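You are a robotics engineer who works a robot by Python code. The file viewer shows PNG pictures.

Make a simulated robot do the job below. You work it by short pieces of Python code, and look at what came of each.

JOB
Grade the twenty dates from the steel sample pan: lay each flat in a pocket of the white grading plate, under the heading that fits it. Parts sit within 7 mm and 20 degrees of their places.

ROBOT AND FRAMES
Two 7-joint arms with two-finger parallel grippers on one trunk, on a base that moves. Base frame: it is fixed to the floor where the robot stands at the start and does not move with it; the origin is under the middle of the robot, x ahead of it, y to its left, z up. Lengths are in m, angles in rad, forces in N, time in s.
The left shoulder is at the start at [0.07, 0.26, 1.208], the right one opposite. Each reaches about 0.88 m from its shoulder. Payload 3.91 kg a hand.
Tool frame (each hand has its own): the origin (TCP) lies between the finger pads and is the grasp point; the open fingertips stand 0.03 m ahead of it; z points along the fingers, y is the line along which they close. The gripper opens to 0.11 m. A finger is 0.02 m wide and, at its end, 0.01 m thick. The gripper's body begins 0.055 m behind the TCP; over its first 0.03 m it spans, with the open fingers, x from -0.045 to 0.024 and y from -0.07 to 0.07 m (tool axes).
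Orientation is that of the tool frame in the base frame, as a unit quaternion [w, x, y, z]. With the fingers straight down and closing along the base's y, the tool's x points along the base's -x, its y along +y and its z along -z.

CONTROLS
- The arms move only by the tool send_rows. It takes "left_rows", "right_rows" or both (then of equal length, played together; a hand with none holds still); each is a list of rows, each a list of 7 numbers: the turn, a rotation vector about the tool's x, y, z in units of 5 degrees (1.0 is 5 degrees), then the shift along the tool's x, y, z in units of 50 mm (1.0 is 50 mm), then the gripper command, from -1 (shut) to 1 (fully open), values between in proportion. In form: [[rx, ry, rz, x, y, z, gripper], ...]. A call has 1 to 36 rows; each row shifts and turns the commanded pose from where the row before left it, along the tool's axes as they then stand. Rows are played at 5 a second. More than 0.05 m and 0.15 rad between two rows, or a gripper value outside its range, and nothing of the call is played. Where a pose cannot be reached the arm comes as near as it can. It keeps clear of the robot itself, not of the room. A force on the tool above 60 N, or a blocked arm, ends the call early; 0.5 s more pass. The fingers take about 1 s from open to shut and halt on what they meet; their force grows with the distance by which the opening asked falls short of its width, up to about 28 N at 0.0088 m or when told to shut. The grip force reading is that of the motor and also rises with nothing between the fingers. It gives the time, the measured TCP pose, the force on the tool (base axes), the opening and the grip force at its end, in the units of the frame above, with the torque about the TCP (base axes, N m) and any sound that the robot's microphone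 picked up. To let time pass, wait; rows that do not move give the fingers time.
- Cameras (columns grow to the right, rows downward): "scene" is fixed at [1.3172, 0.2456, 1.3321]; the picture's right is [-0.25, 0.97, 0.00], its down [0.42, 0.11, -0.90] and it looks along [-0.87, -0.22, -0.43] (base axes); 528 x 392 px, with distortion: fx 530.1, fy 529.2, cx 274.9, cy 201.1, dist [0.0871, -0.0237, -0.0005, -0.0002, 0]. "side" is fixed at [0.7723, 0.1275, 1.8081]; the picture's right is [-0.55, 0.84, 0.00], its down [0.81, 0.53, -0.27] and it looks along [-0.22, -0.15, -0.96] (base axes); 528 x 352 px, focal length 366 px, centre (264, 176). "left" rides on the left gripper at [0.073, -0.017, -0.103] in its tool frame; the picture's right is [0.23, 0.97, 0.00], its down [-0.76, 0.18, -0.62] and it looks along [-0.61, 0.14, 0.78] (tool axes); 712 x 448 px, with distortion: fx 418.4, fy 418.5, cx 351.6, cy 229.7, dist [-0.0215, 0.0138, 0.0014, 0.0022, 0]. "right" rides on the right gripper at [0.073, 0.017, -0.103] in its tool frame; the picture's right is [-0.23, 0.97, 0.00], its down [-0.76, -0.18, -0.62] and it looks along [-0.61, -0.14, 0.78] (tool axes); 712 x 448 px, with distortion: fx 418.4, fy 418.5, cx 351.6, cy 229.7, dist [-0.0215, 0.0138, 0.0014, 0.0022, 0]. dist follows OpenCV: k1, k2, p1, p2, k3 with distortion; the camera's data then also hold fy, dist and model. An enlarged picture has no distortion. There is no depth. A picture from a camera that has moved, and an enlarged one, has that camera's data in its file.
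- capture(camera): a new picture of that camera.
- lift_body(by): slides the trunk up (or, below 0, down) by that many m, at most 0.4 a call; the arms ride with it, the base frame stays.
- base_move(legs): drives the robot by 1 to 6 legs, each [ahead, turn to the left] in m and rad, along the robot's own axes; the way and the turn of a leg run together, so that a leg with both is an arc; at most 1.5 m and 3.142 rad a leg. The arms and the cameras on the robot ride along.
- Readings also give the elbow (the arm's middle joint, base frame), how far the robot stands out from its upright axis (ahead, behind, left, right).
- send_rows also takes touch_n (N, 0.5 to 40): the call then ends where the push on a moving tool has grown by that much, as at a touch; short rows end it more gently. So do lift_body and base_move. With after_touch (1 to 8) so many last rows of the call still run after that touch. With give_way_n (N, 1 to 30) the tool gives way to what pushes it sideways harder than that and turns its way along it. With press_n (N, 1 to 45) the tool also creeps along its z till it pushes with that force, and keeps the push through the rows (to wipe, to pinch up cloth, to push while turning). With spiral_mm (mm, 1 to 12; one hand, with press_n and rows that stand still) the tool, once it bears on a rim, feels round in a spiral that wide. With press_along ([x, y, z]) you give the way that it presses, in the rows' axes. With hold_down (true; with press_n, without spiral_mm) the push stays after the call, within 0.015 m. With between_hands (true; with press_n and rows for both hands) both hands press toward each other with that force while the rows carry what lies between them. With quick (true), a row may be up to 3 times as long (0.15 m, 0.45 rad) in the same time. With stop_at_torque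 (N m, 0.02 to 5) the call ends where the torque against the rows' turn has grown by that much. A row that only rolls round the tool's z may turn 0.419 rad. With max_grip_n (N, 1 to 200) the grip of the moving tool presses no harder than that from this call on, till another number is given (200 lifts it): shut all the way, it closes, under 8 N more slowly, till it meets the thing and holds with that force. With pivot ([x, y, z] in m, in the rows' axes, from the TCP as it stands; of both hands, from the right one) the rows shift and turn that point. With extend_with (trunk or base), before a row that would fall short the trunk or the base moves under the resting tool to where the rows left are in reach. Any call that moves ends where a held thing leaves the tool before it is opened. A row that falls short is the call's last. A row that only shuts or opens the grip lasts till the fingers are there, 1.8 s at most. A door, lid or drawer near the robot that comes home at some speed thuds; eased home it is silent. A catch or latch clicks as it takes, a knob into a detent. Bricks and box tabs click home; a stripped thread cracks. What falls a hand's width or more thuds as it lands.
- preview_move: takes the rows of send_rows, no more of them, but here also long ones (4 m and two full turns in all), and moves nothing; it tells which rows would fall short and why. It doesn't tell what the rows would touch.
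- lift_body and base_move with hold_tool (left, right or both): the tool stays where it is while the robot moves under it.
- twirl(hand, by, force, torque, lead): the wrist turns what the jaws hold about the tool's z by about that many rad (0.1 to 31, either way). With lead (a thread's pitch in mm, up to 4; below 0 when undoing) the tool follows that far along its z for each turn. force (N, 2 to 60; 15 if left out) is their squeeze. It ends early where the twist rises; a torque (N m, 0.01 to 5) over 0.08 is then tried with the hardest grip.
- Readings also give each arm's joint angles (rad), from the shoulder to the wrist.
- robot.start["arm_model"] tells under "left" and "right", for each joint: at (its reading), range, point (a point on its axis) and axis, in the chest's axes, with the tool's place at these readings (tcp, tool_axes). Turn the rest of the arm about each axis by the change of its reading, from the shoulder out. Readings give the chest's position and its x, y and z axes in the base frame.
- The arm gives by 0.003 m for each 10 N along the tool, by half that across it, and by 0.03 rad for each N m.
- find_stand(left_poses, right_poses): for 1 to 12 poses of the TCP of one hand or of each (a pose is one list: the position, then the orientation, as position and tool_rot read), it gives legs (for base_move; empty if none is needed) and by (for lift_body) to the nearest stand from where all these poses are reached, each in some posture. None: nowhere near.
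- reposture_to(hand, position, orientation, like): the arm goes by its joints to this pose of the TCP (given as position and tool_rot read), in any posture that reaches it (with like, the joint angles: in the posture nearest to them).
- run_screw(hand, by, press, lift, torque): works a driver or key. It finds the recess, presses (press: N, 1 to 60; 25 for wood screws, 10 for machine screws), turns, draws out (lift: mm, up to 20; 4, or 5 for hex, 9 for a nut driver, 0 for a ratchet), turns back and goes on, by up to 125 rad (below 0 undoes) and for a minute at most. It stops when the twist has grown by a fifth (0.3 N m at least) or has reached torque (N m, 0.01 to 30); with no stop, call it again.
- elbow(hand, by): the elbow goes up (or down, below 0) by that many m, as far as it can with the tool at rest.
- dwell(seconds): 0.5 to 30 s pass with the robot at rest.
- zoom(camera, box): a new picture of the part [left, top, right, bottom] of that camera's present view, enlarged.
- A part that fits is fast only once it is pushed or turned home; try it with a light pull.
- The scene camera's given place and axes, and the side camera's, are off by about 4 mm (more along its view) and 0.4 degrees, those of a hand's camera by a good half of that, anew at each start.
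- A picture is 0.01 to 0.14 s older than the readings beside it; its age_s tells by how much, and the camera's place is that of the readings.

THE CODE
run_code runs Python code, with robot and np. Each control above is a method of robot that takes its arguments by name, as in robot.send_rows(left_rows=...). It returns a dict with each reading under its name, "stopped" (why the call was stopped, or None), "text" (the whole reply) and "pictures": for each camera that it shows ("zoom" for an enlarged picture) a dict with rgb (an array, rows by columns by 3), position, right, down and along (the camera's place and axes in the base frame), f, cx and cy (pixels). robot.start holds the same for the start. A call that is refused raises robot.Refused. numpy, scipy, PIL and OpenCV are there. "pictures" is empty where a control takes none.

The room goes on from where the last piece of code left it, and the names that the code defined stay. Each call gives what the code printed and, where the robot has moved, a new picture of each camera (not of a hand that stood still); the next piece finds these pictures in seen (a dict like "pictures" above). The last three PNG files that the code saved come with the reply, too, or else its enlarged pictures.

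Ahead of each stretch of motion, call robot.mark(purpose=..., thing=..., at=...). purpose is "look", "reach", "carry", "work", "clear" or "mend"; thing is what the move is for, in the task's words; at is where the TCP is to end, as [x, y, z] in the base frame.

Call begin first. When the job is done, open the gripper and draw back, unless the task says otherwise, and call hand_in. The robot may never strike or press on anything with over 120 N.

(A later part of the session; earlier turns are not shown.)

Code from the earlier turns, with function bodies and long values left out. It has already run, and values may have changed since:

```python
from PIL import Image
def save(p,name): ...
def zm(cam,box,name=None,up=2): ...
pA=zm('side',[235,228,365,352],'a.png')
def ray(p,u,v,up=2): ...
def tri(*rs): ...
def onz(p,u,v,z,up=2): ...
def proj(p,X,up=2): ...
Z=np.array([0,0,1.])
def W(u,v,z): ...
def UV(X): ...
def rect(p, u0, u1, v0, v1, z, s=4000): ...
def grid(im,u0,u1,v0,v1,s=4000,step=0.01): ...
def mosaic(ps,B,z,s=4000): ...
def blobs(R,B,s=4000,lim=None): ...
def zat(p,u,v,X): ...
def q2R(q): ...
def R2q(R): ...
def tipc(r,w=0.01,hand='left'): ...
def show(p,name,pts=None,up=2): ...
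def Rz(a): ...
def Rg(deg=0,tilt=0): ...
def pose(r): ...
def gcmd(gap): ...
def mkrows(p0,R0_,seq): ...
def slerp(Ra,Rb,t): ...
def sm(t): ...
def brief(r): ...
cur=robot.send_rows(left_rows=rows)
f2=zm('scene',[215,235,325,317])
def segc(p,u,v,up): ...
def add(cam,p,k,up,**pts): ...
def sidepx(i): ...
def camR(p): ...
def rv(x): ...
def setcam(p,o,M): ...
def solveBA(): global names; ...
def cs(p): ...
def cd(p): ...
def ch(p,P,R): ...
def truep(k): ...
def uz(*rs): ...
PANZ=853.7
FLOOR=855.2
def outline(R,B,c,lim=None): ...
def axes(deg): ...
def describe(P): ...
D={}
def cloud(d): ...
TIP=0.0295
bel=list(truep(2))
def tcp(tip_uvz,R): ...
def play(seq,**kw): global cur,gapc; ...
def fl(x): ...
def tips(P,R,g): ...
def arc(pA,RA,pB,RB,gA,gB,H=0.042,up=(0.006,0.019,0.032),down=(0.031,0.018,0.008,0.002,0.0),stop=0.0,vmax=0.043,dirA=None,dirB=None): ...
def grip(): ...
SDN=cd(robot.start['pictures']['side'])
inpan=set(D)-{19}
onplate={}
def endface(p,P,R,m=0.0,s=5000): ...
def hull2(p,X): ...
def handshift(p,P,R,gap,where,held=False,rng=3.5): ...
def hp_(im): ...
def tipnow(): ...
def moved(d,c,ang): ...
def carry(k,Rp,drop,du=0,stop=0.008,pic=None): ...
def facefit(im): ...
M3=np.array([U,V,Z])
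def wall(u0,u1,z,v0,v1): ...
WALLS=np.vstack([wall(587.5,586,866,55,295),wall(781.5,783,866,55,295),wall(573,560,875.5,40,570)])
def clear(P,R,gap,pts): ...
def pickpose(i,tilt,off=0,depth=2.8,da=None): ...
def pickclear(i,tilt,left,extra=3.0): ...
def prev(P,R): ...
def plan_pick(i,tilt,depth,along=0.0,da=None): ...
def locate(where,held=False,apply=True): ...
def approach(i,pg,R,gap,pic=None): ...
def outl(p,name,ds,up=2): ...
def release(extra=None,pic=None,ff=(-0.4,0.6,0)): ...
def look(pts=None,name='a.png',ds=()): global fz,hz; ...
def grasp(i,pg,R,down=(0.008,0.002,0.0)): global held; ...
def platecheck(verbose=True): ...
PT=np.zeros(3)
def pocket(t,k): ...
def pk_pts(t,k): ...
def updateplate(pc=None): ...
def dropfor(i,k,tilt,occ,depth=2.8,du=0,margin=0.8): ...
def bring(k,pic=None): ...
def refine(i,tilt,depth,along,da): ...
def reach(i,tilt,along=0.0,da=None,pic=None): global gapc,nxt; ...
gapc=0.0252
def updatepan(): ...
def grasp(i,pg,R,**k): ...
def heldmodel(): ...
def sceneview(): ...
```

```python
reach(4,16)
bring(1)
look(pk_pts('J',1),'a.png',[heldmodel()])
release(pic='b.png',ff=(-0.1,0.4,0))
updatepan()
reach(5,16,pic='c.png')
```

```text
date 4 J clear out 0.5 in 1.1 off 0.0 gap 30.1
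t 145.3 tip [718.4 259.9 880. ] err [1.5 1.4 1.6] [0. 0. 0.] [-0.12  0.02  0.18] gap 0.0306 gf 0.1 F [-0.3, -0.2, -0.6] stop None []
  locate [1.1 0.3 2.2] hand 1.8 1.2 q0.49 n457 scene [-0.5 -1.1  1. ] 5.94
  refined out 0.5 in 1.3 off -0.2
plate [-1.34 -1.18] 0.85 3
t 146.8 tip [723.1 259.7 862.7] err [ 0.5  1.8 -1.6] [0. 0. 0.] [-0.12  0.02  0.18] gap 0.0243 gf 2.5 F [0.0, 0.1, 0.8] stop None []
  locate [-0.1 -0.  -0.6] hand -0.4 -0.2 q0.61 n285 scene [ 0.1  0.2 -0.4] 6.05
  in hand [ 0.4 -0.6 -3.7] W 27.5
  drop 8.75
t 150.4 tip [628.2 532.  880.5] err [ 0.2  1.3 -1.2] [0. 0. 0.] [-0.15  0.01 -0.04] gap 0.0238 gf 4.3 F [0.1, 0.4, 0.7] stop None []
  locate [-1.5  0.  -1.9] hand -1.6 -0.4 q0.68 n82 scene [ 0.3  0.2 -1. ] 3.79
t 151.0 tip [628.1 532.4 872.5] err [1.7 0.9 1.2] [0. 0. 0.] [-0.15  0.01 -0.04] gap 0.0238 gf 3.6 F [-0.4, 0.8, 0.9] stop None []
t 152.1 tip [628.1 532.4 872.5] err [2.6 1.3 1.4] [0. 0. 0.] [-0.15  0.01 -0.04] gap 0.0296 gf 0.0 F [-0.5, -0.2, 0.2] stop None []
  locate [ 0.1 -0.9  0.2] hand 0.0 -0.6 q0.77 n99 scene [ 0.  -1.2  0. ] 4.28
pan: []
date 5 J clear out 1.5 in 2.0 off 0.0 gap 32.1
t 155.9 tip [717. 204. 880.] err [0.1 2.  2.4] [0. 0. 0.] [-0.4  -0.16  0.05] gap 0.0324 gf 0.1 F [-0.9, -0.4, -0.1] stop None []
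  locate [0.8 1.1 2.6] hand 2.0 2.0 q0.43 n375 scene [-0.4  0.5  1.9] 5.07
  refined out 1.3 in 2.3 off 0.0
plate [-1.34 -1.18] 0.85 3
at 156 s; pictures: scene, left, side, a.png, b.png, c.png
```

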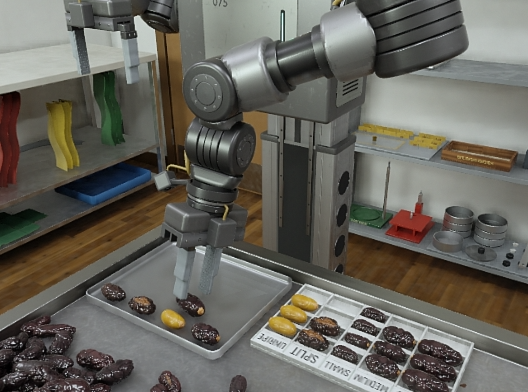

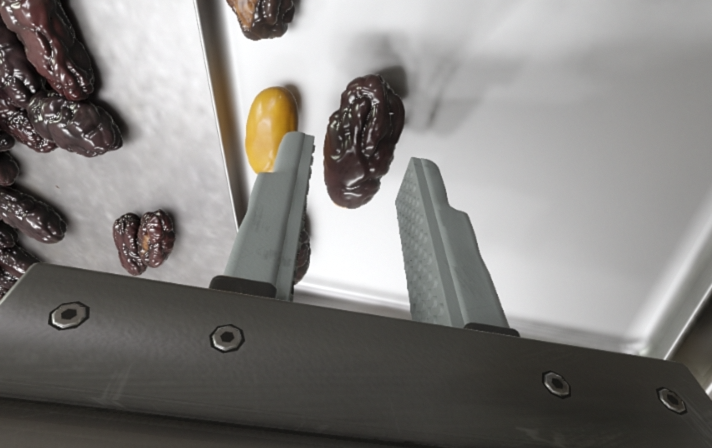

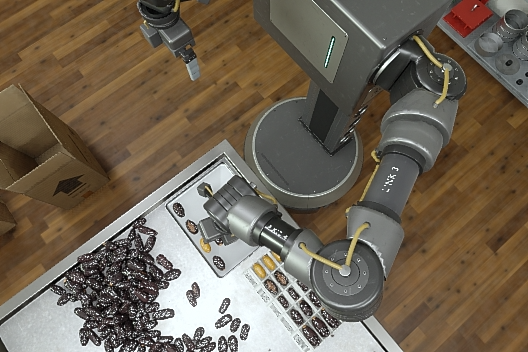

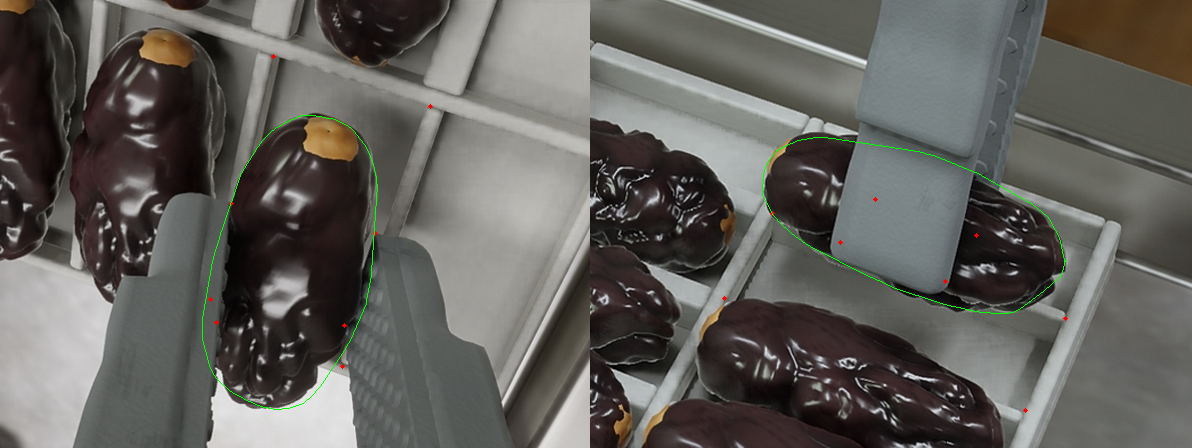

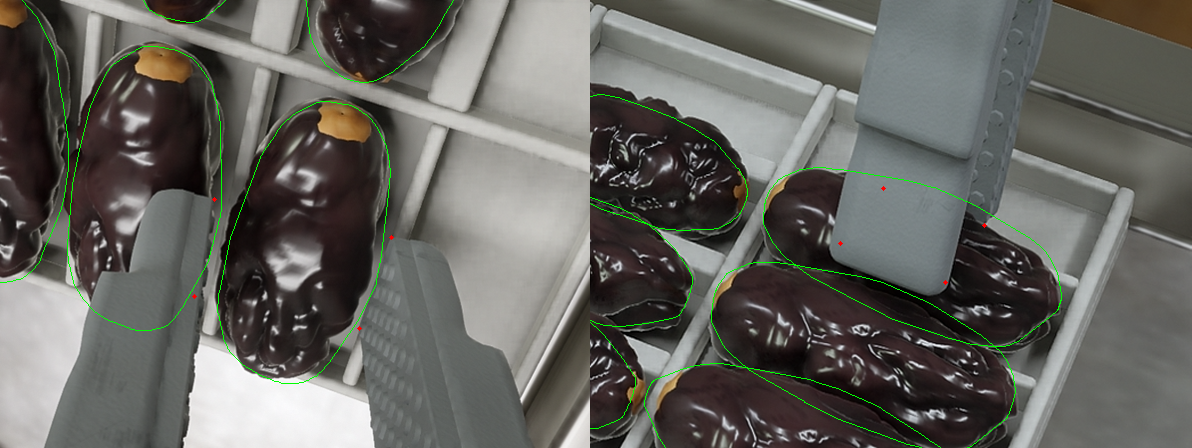

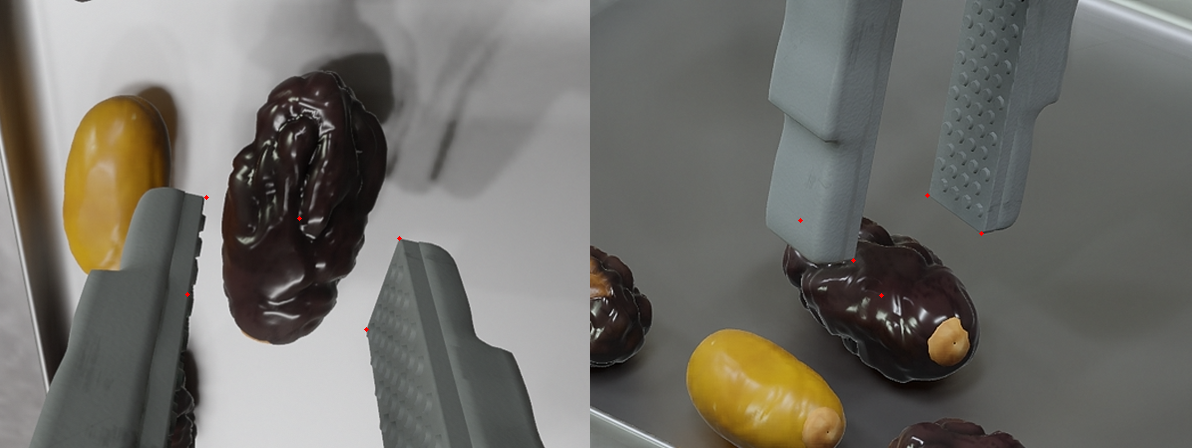

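```python
o=SDN['position'];X=W(0.570,0.44,0.862)
print('rim highlight',uz((o,(X-o)/np.linalg.norm(X-o)),ray(cs(f2),700,306)), 'outer edge',uz(ray(cd(pA),530,0),ray(cs(f2),1000,299)))
for i in (5,3,1,0): print(D[i]['t'],np.round(pocket(D[i]['t'],0),1),[(t,dropfor(i,0,t,[1],3.0,margin=0.9)) for t in (0,4,6,8,10,12,14,16)])
Image.new('RGB',(8,8)).save('a.png')
```

```text
rim highlight [571.4 872.5] outer edge [544.5 873.6]
J [596.4 531.1] [(0, 15.0), (4, 14.0), (6, 14.75), (8, 15.5), (10, 16.5), (12, 17.25), (14, 18.0), (16, 18.5)]
M [597.3 477.2] [(0, 11.5), (4, 10.0), (6, 9.25), (8, 8.5), (10, 8.25), (12, 9.5), (14, 10.5), (16, 11.25)]
U [599.6 338.7] [(0, 10.75), (4, 9.25), (6, 8.5), (8, 7.75), (10, 7.0), (12, 6.25), (14, 5.25), (16, 5.75)]
S [598.8 387.5] [(0, 12.25), (4, 10.75), (6, 10.0), (8, 9.0), (10, 8.25), (12, 7.5), (14, 7.0), (16, 8.25)]
at 156 s; pictures: a.png
```

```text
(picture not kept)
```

```python
P,R=refine(5,6,2.8,0,None)
robot.mark(purpose='reach',thing='jumbo date',at=fl(P))
tipf=P+R[:,2]*TIP;Rm=slerp(bel[1],R,0.55)
_play=play
pre=[(tipf-Rm[:,2]*(TIP+0.017),Rm,gapc),(P-R[:,2]*0.013,R,gapc)]
def play(seq,**k):
    global pre
    s=pre+seq;pre=[];return _play(s,**k)
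grasp(5,P,R,down=(0.007,0.002,0))
depth=29.5-held['o'][2]*1000
d=D[5];Rp=Rg(-0.5+np.degrees(PT[2]),6)
for drop in (10,11,12,13,14):
    Pp=W(*np.r_[pocket('J',0)+[0.6,0],d['z']+FLOOR-PANZ+drop]/1000)-Rp@held['o']
    print(drop,[round(float(clear(Pp,Rp,g,ob)),1) for g in (0.024,0.0278) for ob in (WALLS,onplate[('J',1)]['cl'])])
carry(0,Rp,9.2+depth,du=0.6)
look(pk_pts('J',0),'a.png',[heldmodel()])
hh=ch(zm('left',[330,60,610,236]),*bel);show(hh,'b.png',np.array([W(0.573,v,0.8735) for v in np.arange(0.48,0.58,0.01)]),1.5)
```

```text
refined out 0.6 in 1.5 off -0.8
t 158.0 tip [720.5 203.7 862.9] err [ 0.4  1.9 -1.1] [0. 0. 0.] [-0.21 -0.32  0.21] gap 0.0231 gf 2.6 F [0.1, -0.3, 0.0] stop None []
  locate [-0.2  0.6  0.5] hand 0.0 0.8 q0.60 n249 scene [0.2 1.4 1. ] 5.62
  in hand [ 1.  -1.2 -2.3] W 27.7
10 [2.0, 0.1, 0.1, -0.4]
11 [2.1, 1.1, 0.2, 0.3]
12 [2.2, 1.8, 0.3, 1.3]
13 [2.3, 2.7, 0.4, 2.2]
14 [2.6, 3.6, 1.1, 3.1]
t 162.3 tip [597.2 532.1 884.5] err [-0.1  2.2 -2.3] [0. 0. 0.] [-0.09 -0.33  0.22] gap 0.0231 gf 2.3 F [-0.2, 0.2, -0.5] stop None []
  locate [-0.4 -1.7 -2.4] hand -1.2 -1.6 q0.70 n67 scene [ 0.2 -1.8 -2.2] 3.82
at 162 s; pictures: scene, left, side, a.png, b.png
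```

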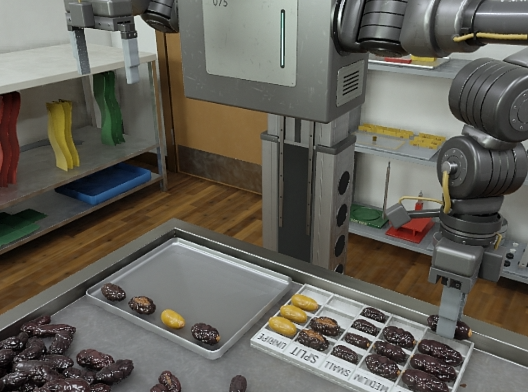

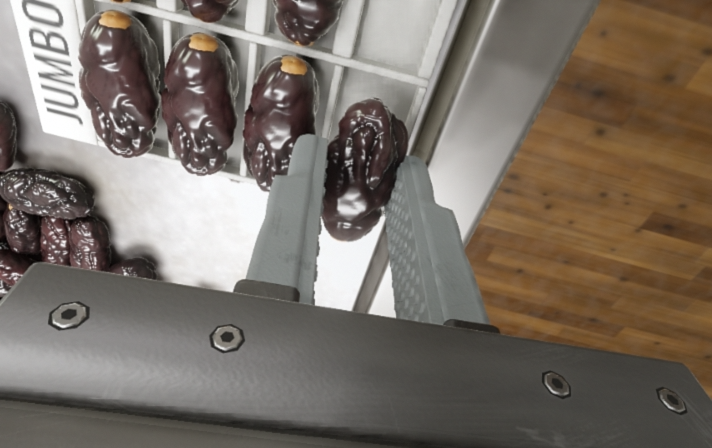

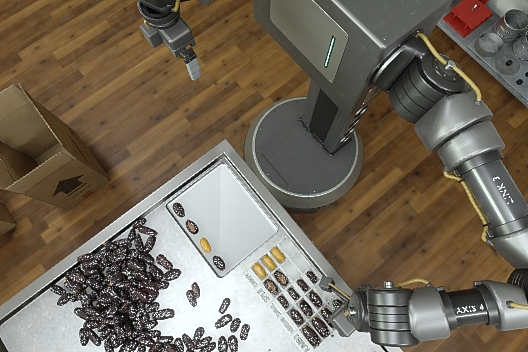

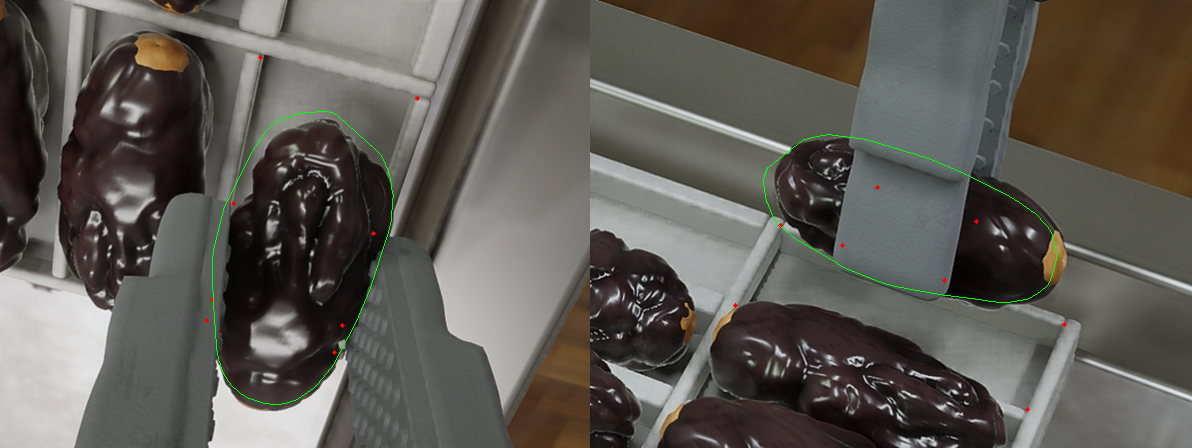

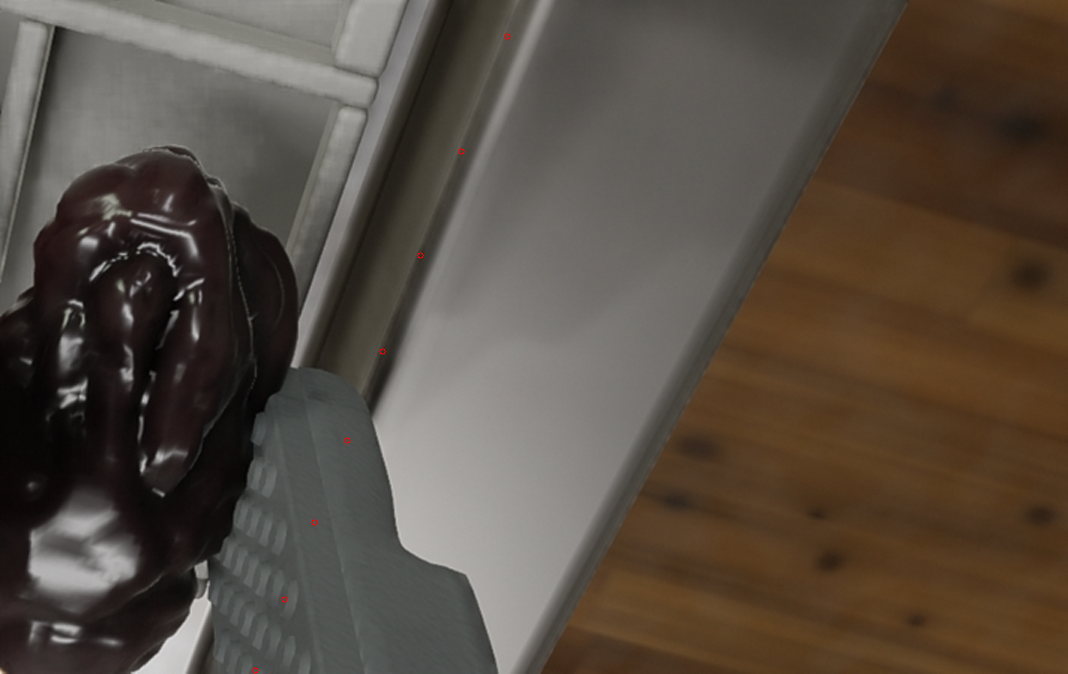

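```python
release(extra=0.0048,pic='a.png',ff=(0,-0.8,0))
updatepan()
reach(3,10,pic='b.png')
outl(cs(zm('scene',[385,318,485,392])),'c.png',[],1.5)
```

```text
t 163.0 tip [597.2 531.3 876.5] err [ 0.4  1.7 -0.3] [0. 0. 0.] [-0.25 -0.36  0.12] gap 0.0231 gf 2.9 F [0.5, 0.1, 0.2] stop None []
t 163.6 tip [597.2 531.3 876.5] err [ 0.5  1.8 -0.4] [0. 0. 0.] [-0.25 -0.36  0.12] gap 0.0283 gf 0.2 F [0.5, 0.2, 1.1] stop None []
  locate [0.2 0.2 0.5] hand 0.2 0.6 q0.81 n71 scene [-0.   0.2  0.4] 4.6
pan: []
date 3 M clear out 0.4 in 0.7 off -0.4 gap 26.6
t 167.1 tip [755.2 260.6 878.1] err [1.  2.8 0.7] [0. 0. 0.] [-0.24 -0.13  0.11] gap 0.0284 gf 0.0 F [0.1, -0.6, 1.1] stop None []
  locate [0.6 1.2 0.3] hand 0.6 1.4 q0.65 n241 scene [ 0.   0.8 -0.2] 5.32
  refined out 0.1 in 1.0 off -1.2
plate [-1.34 -1.18] 0.85 3
at 167 s; pictures: scene, left, side, a.png, b.png, c.png
```

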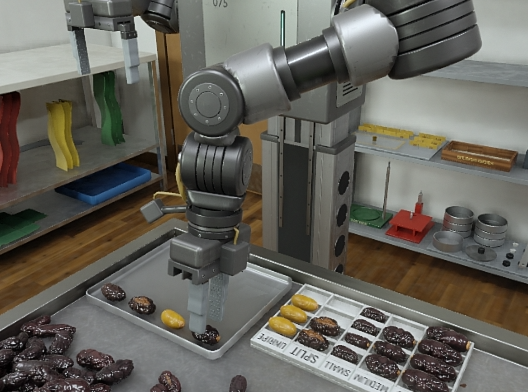

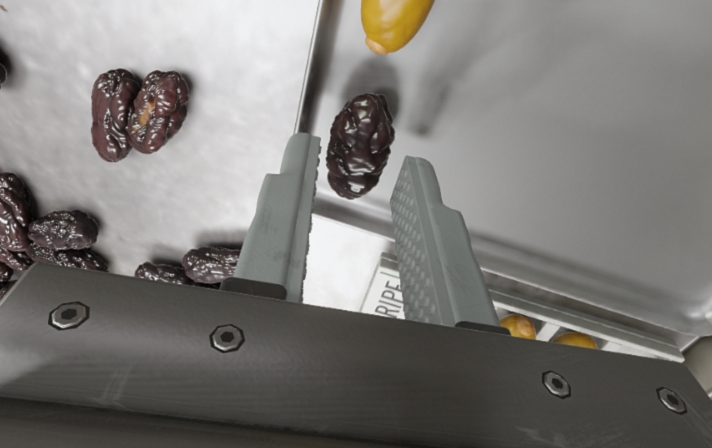

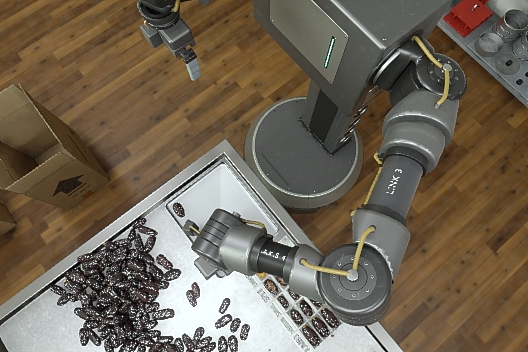

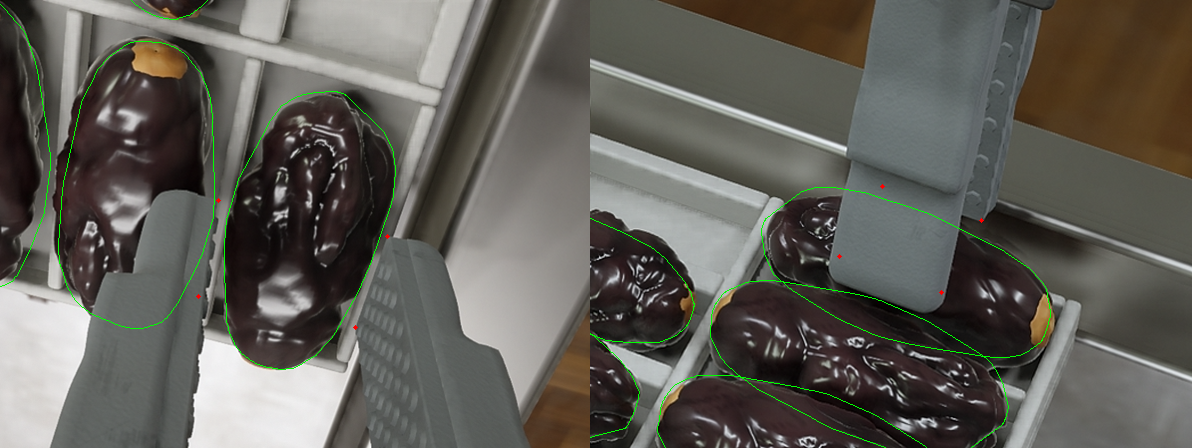

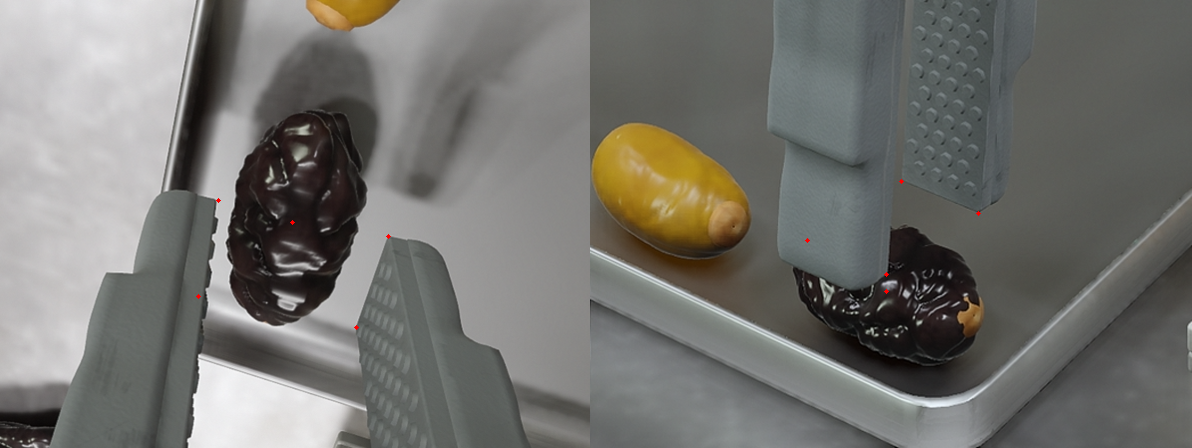

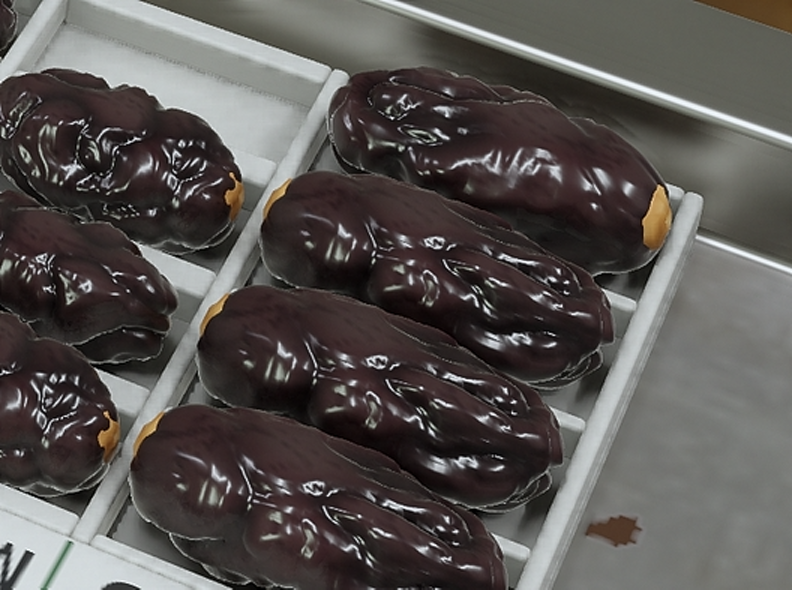

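```python
bring(0)
look(pk_pts('M',0),'a.png',[heldmodel()])
release(pic='b.png',ff=(0,-0.2,0))
updatepan()
reach(1,14,pic='c.png')
```

```text
t 169.1 tip [757.5 261.1 860.2] err [0.8 1.7 2.2] [0. 0. 0.] [-0.27 -0.38  0.01] gap 0.0198 gf 3.2 F [1.4, -0.7, 2.8] stop None []
  locate [1.5 0.7 3.3] hand 2.0 1.2 q0.72 n120 scene [-0.4  0.2  2.4] 5.33
  in hand [ 1.2  0.9 -0.3] W 24.0
  drop 8.25
t 172.8 tip [597.3 478.4 881.1] err [-2.1 -0.3 -5.1] [0. 0. 0.] [-0.33 -0.06 -0.03] gap 0.0198 gf 3.0 F [0.0, -0.3, -0.2] stop None []
  locate [-3.8 -1.5 -4.9] hand -5.0 -3.0 q0.70 n91 scene [ 0.5 -0.6 -2.6] 3.35
t 173.5 tip [597.3 478.2 873.1] err [3.  2.  0.6] [0. 0. 0.] [-0.33 -0.06 -0.03] gap 0.0198 gf 3.1 F [-0.1, 1.1, -0.4] stop None []
t 174.1 tip [597.3 478.2 873.1] err [3.1 2.1 0.4] [0. 0. 0.] [-0.33 -0.06 -0.03] gap 0.0249 gf 0.1 F [0.4, 0.3, -0.4] stop None []
  locate [1.5 0.2 0.6] hand 1.6 0.6 q0.95 n92 scene [ 0.1 -0.2 -0.4] 3.9
pan: ['1 moved [-1.9 -0.3] 0.6', '0 moved [-1.2 -0.3] 0.7', '2 moved [-0.5 -0.4] 0.7']
date 1 U clear out 1.2 in 1.7 off -0.8 gap 26.7
t 177.7 tip [752.9 204.4 878.8] err [2.5 1.8 2.4] [0. 0. 0.] [-0.2  -0.09  0.33] gap 0.029 gf 0.2 F [-0.5, 0.5, -0.3] stop None []
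  locate [1.7 0.3 1.7] hand 2.0 1.0 q0.61 n241 scene [-0.3 -2.   0. ] 5.09
  refined out 1.1 in 3.8 off 0.0
plate [-1.34 -1.18] 0.85 3
at 178 s; pictures: scene, left, side, a.png, b.png, c.png
```

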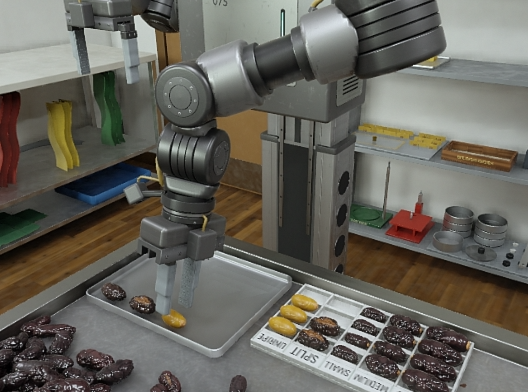

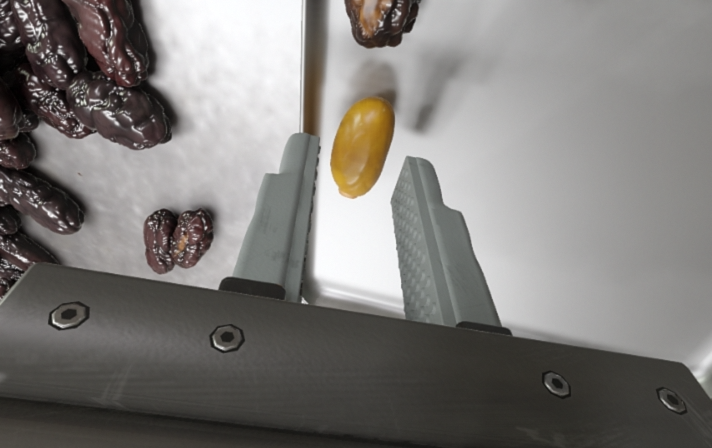

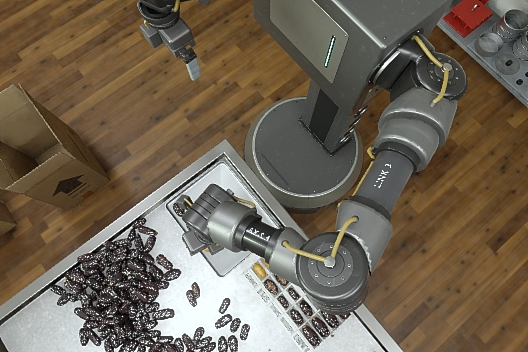

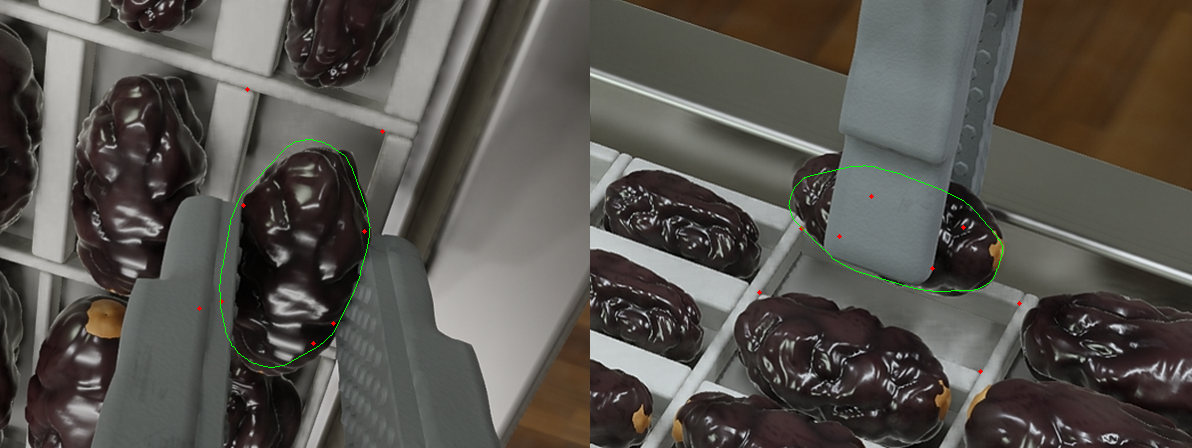

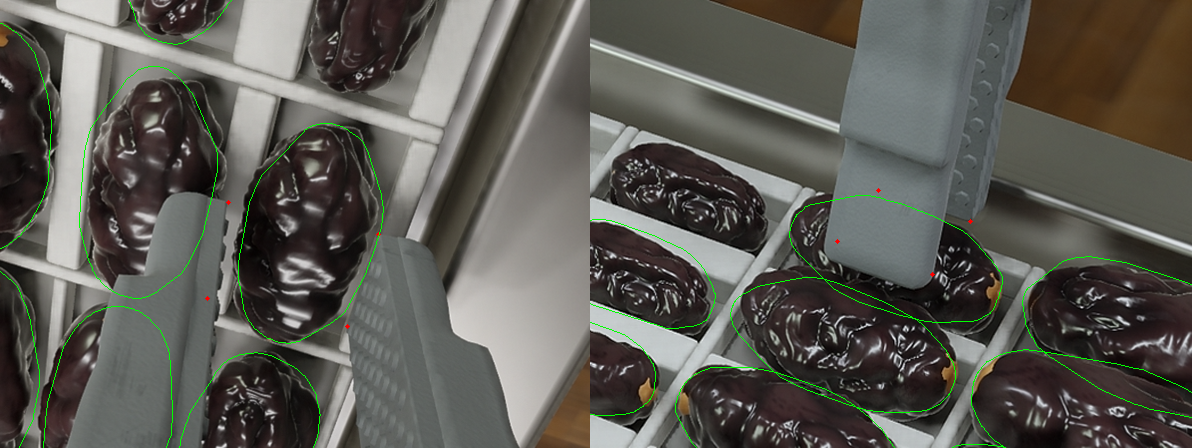

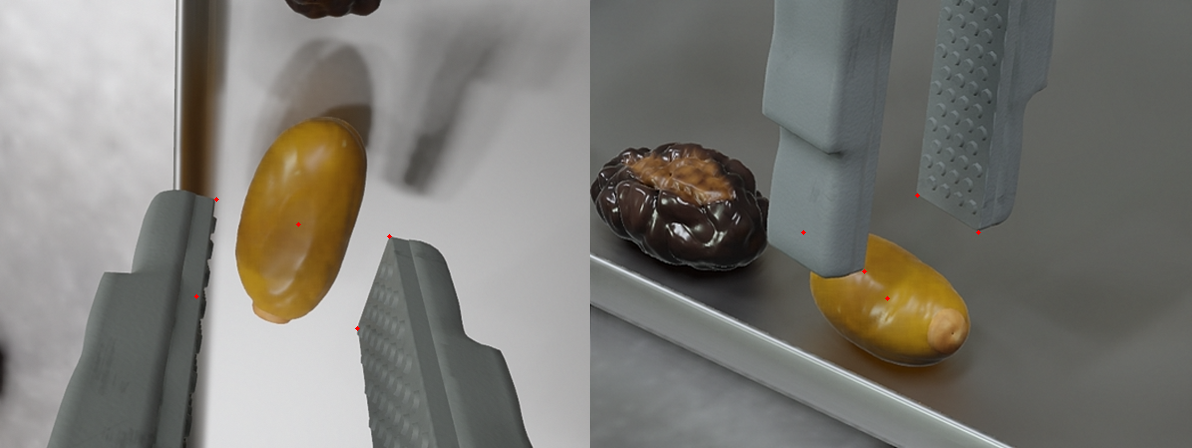

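```python
fw=wall(781.0,783,867.3,55,295);fw[:,0]-=0.5+(fw[:,1]-87)*0.012
WALLS=np.vstack([fw,wall(572.5,560,874.5,40,570)])
P,R=pickpose(1,17,-1.6,2.6);print(clear(P,R,0.029,WALLS),clear(P,R,0.0206,WALLS),dropfor(1,0,17,[1],2.6,margin=0.9),dropfor(0,0,17,[1],2.4,margin=0.9),dropfor(2,1,17,[2],2.4,margin=0.9))
robot.mark(purpose='reach',thing='unripe date',at=fl(P))
pre=[(P-R[:,2]*0.015,R,gapc)]
nxt=(1,P,R,17)
bring(0)
look(pk_pts('U',0),'a.png',[heldmodel()])
```

```text
0.8685423109804992 1.989067244587815 5.75 6.0 6.25
t 179.6 tip [756.4 204.4 861.6] err [ 0.3  1.3 -0.2] [0. 0. 0.] [-0.07 -0.35  0.24] gap 0.021 gf 3.1 F [-0.3, -0.4, 0.0] stop None []
  locate [0.2 0.1 0.9] hand 0.4 0.2 q0.57 n109 scene [-0.2  0.   0.8] 5.84
  in hand [ 0.6 -1.3 -1.7] W 21.3
  drop 4.75
t 182.5 tip [600.1 339.3 877.2] err [ 1.2  2.7 -2.5] [0. 0. 0.] [-0.04 -0.02  0.03] gap 0.021 gf 2.4 F [-0.6, -0.4, -0.4] stop None []
  locate [ 0.4  0.  -2.7] hand -1.2 -0.8 q0.82 n47 scene [ 0.8  0.  -2.7] 3.99
at 182 s; pictures: scene, left, side, a.png
```

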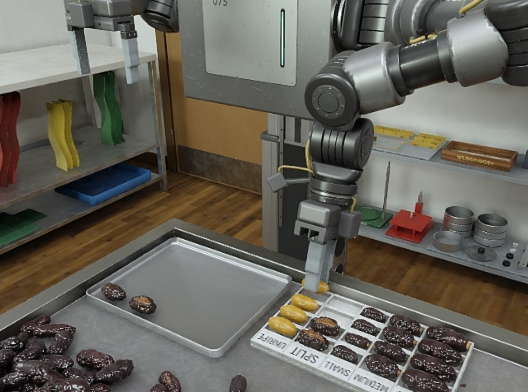

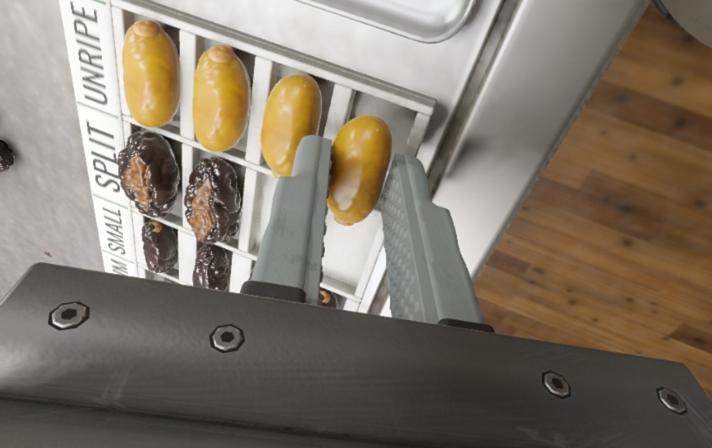

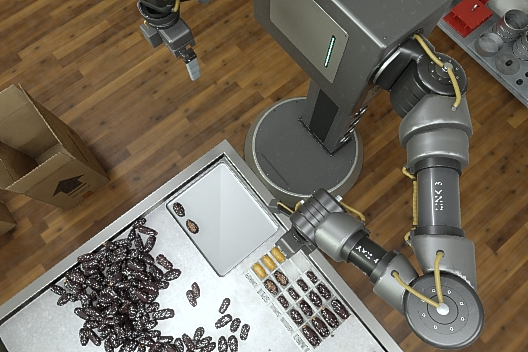

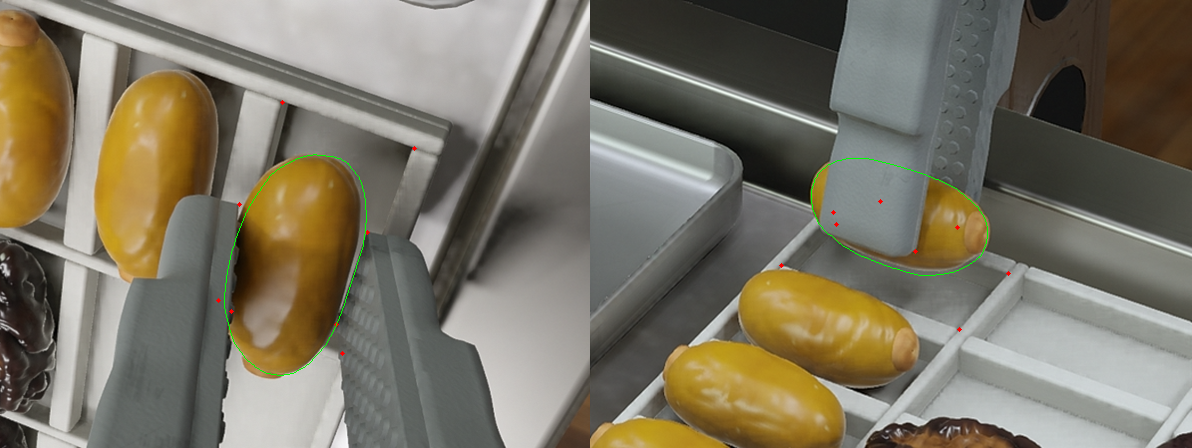

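```python
release(0.0042,pic='a.png',ff=(0.2,0.2,0.4))
updatepan()
def reach_far(i,pic=None):
    global nxt
    P,R=pickpose(i,17,-0.8,2.4);g=0.0287 if abs(gapc-0.0287)>0.003 else gapc
    print('rim clearance',round(clear(P,R,g,WALLS),1),round(clear(P,R,0.021,WALLS),1))
    approach(i,P,R,g,pic);updateplate();nxt=(i,P,R,17)
reach_far(0)
bring(1)
look(pk_pts('S',1),'b.png',[heldmodel()])
```

```text
t 183.1 tip [600.3 339.5 869.6] err [ 0.6  1.5 -0.7] [0. 0. 0.] [-0.16  0.2   0.01] gap 0.021 gf 2.9 F [0.3, 0.7, 0.5] stop None []
t 183.9 tip [600.3 339.5 869.6] err [ 0.8  1.5 -1. ] [0. 0. 0.] [-0.16  0.2   0.01] gap 0.0249 gf 0.1 F [0.0, 0.8, 0.5] stop None []
  locate [-0.4 -0.2  0.5] hand -0.4 0.4 q0.83 n59 scene [-0.2 -0.2  0.6] 4.19
pan: []
rim clearance 0.9 2.6
t 187.0 tip [751.8 144.3 878.7] err [0.3 2.1 1.5] [0. 0. 0.] [ 0.07  0.14 -0.02] gap 0.0289 gf 0.0 F [0.0, -0.6, -0.7] stop None []
  locate [-0.3  0.5  1.9] hand -0.2 1.4 q0.53 n240 scene [-0.5 -0.2  1.5] 4.37
plate [-1.34 -1.18] 0.85 3
t 188.8 tip [757.1 145.2 861.5] err [ 0.8  0.1 -1.8] [0. 0. 0.] [-0.17  0.01  0.11] gap 0.0213 gf 5.2 F [-0.1, 0.6, 0.4] stop None []
  locate [-0.9 -0.1  0. ] hand -1.0 0.0 q0.65 n121 scene [-0.2  0.6  0.6] 4.81
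  in hand [ 0.5 -1.6 -2.1] W 25.4
  drop 6.0
t 192.4 tip [630.2 388.4 877.5] err [ 1.2  2.6 -2.2] [0. 0. 0.] [-0.27 -0.31  0.07] gap 0.0212 gf 4.6 F [-1.0, -0.4, -0.3] stop None []
  locate [ 0.1  0.5 -2.2] hand -0.4 -0.4 q0.64 n60 scene [ 0.6  0.8 -1.9] 3.25
at 192 s; pictures: scene, left, side, a.png, b.png
```

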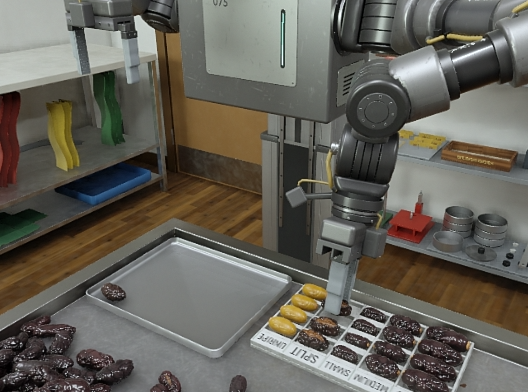

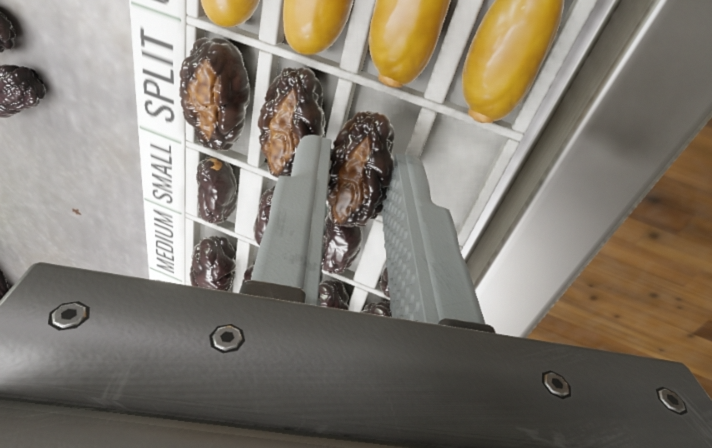

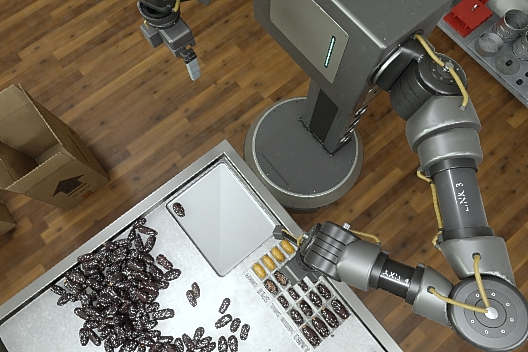

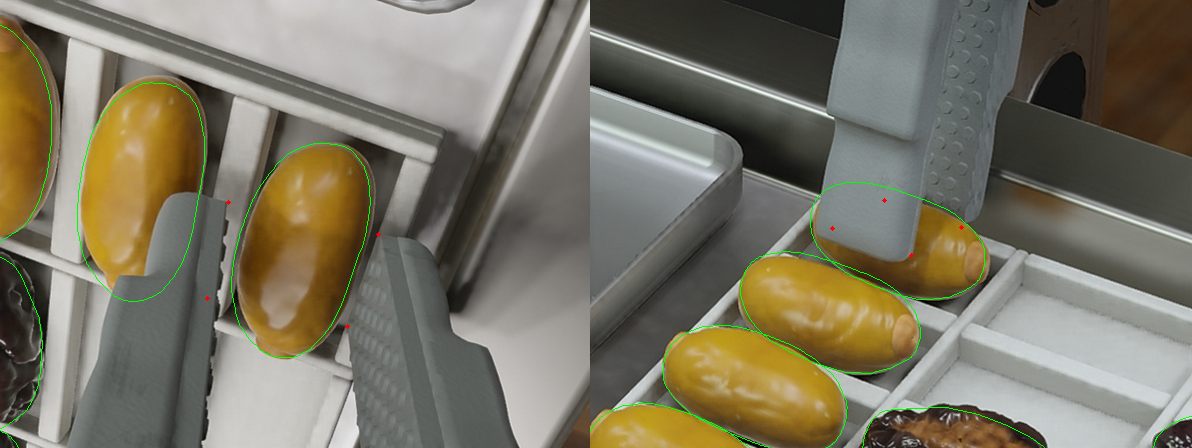

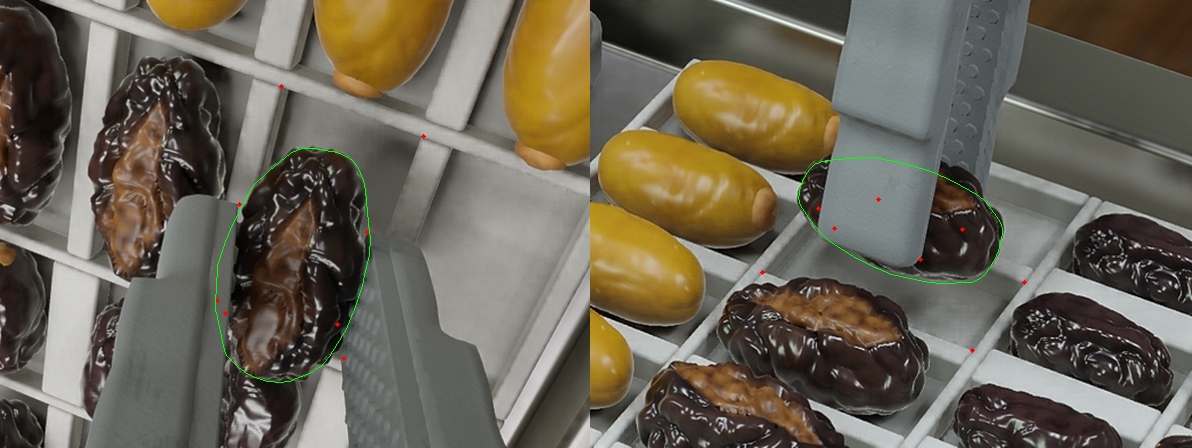

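```python
release(pic='a.png',ff=(0,0.3,0.3))
updatepan()
reach_far(2,pic='b.png')
bring(0)
look(pk_pts('S',0),'c.png',[heldmodel()])
```

```text
t 193.3 tip [630.2 388.7 869.8] err [ 1.9 -0.6  0.6] [0. 0. 0.] [-0.27 -0.31  0.07] gap 0.0212 gf 4.7 F [-0.6, -1.4, -0.5] stop None []
t 193.9 tip [630.2 388.7 869.8] err [ 2.2 -0.5  0.3] [0. 0. 0.] [-0.27 -0.31  0.07] gap 0.0274 gf 0.0 F [0.1, 0.0, -0.4] stop None []
  locate [ 0.5 -1.2  0.7] hand 0.6 -0.8 q0.87 n71 scene [-0.1 -1.4  0.4] 3.15
pan: ['2 moved [0.4 0.1] -0.2']
rim clearance 0.7 1.8
t 197.7 tip [753.1  88.1 878.7] err [0.9 0.5 0.3] [0. 0. 0.] [-0.19  0.09  0.29] gap 0.0274 gf 0.1 F [-0.4, -1.1, -0.4] stop None []
  locate [ 0.1 -0.1  1.5] hand 0.4 0.6 q0.43 n152 scene [-0.4 -0.8  1.1] 5.18
plate [-1.34 -1.18] 0.85 3
t 199.2 tip [758.4  88.2 861.5] err [ 1.3  1.3 -0.8] [0. 0. 0.] [-0.19  0.09  0.29] gap 0.0219 gf 2.6 F [-0.1, 0.7, 0.7] stop None []
Traceback (most recent call last):
  File "code41", line 4, in grasp
    _grasp(i,pg,R,**k);d=D[i]
    ~~~~~~^^^^^^^^^^^^
  File "code36", line 7, in grasp
    locate('pan',held=d['L']/2000+0.002)
    ~~~~~~^^^^^^^^^^^^^^^^^^^^^^^^^^^^^^
  File "code32", line 5, in locate
    hp=ch(zm('left',[60,0,620,352]),P,R);hs=handshift(hp,P,R,cur['left_finger_gap'],where,held,rng=5.0)
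                                            ~~~~~~~~~^^^^^^^^^^^^^^^^^^^^^^^^^^^^^^^^^^^^^^^^^^^^^^^^^^
  File "code24", line 43, in handshift
    occ=cv2.dilate(occ,np.ones((19,19),np.uint8));pts=np.array(pts);px=proj(p,pts.mean(1),1)
                                                                              ~~~~~~~~^^^
numpy.exceptions.AxisError: axis 1 is out of bounds for array of dimension 1
at 199 s; pictures: scene, left, side, a.png, b.png
```

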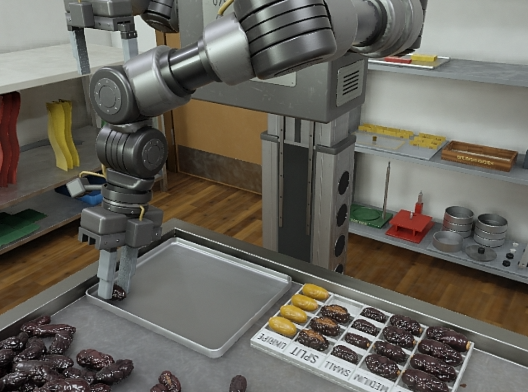

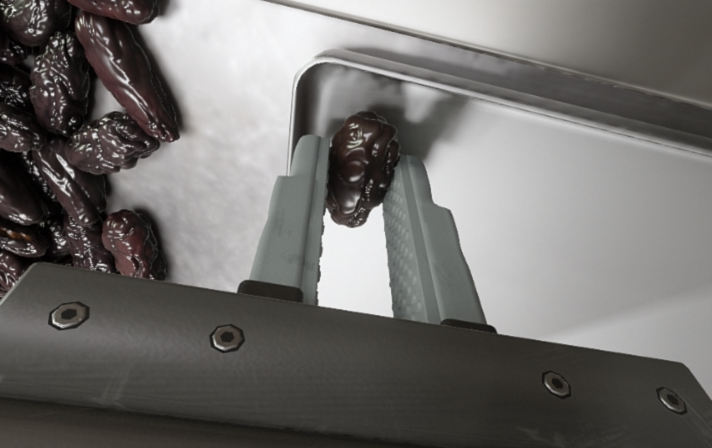

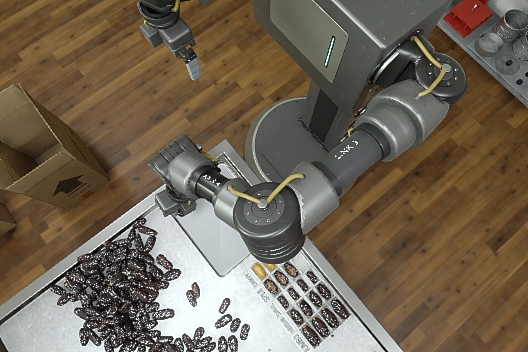

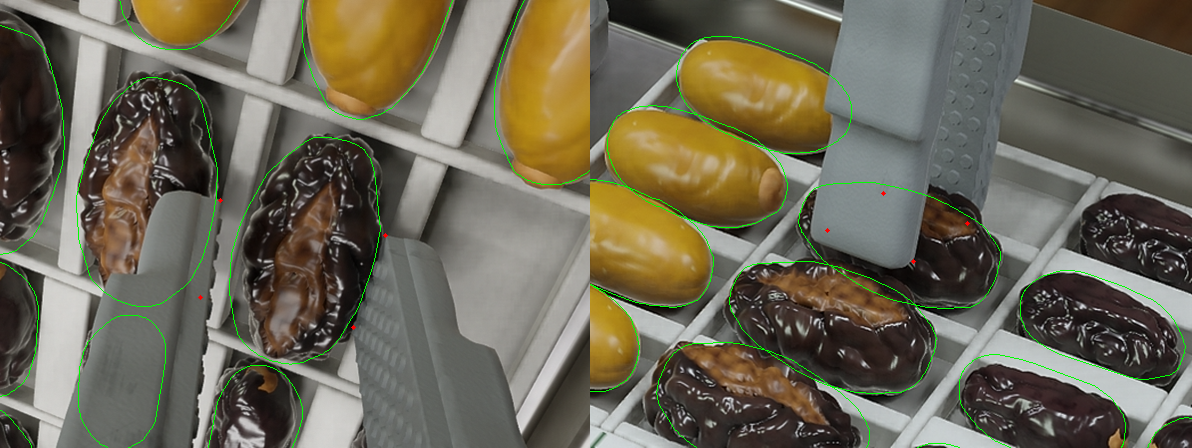

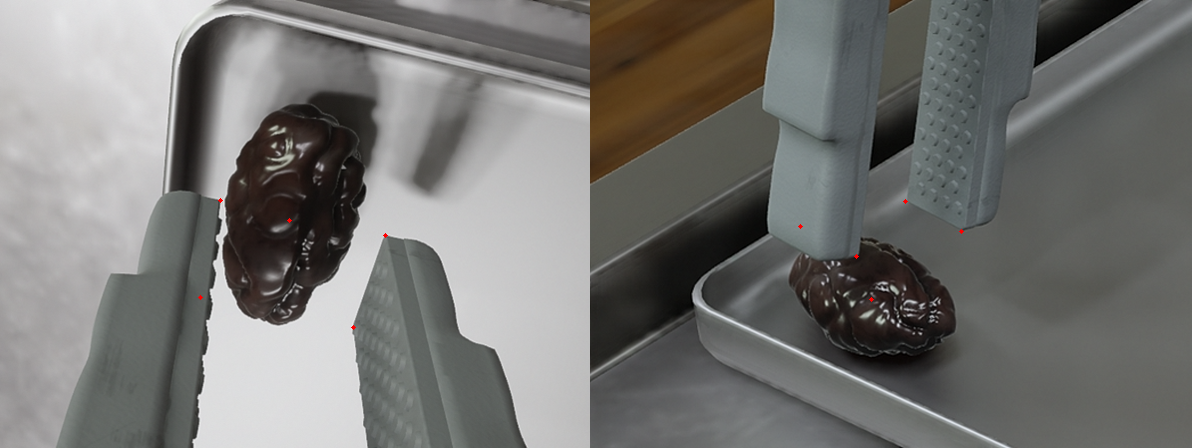

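```python
_hs=handshift
def handshift(p,P,R,gap,where,*a,**k):
    if where=='pan' and not inpan: return None
    return _hs(p,P,R,gap,where,*a,**k)
d=D[2];locate('pan',held=0.024)
o=bel[1].T@(W(*np.r_[d['cb'],d['z']]/1000)-bel[0]);print(np.round(o*1000-[0,0,29.5],1));o[1]=0
held=dict(i=2,o=o,gap=cur['left_finger_gap'])
q=(d['cl']@M3/1000-bel[0])@bel[1];q[:,1]-=(q[:,1].max()+q[:,1].min())/2;held['q']=q
drop=dropfor(2,0,17,[1],29.5-o[2]*1000,margin=1.0);print(drop)
bel[0]=bel[0]-Z*0.002
carry(0,Rg(-0.5+np.degrees(PT[2]),17),drop)
look(pk_pts('S',0),'a.png',[heldmodel()])
```

```text
locate [ 0.  -0.2  0.2] hand [] scene [-0.1 -0.4  0.2] 4.83
[ 0.3 -0.7 -2.2]
6.25
t 203.1 tip [599.4 387.8 877.7] err [0.4 2.1 0.2] [0. 0. 0.] [-0.05 -0.05 -0.12] gap 0.0213 gf 4.4 F [0.1, 0.9, -1.1] stop None []
  locate [-0.3 -0.4  0.1] hand -0.4 0.0 q0.91 n43 scene [-0.1 -0.4  0.2] 3.51
at 203 s; pictures: scene, left, side, a.png
```

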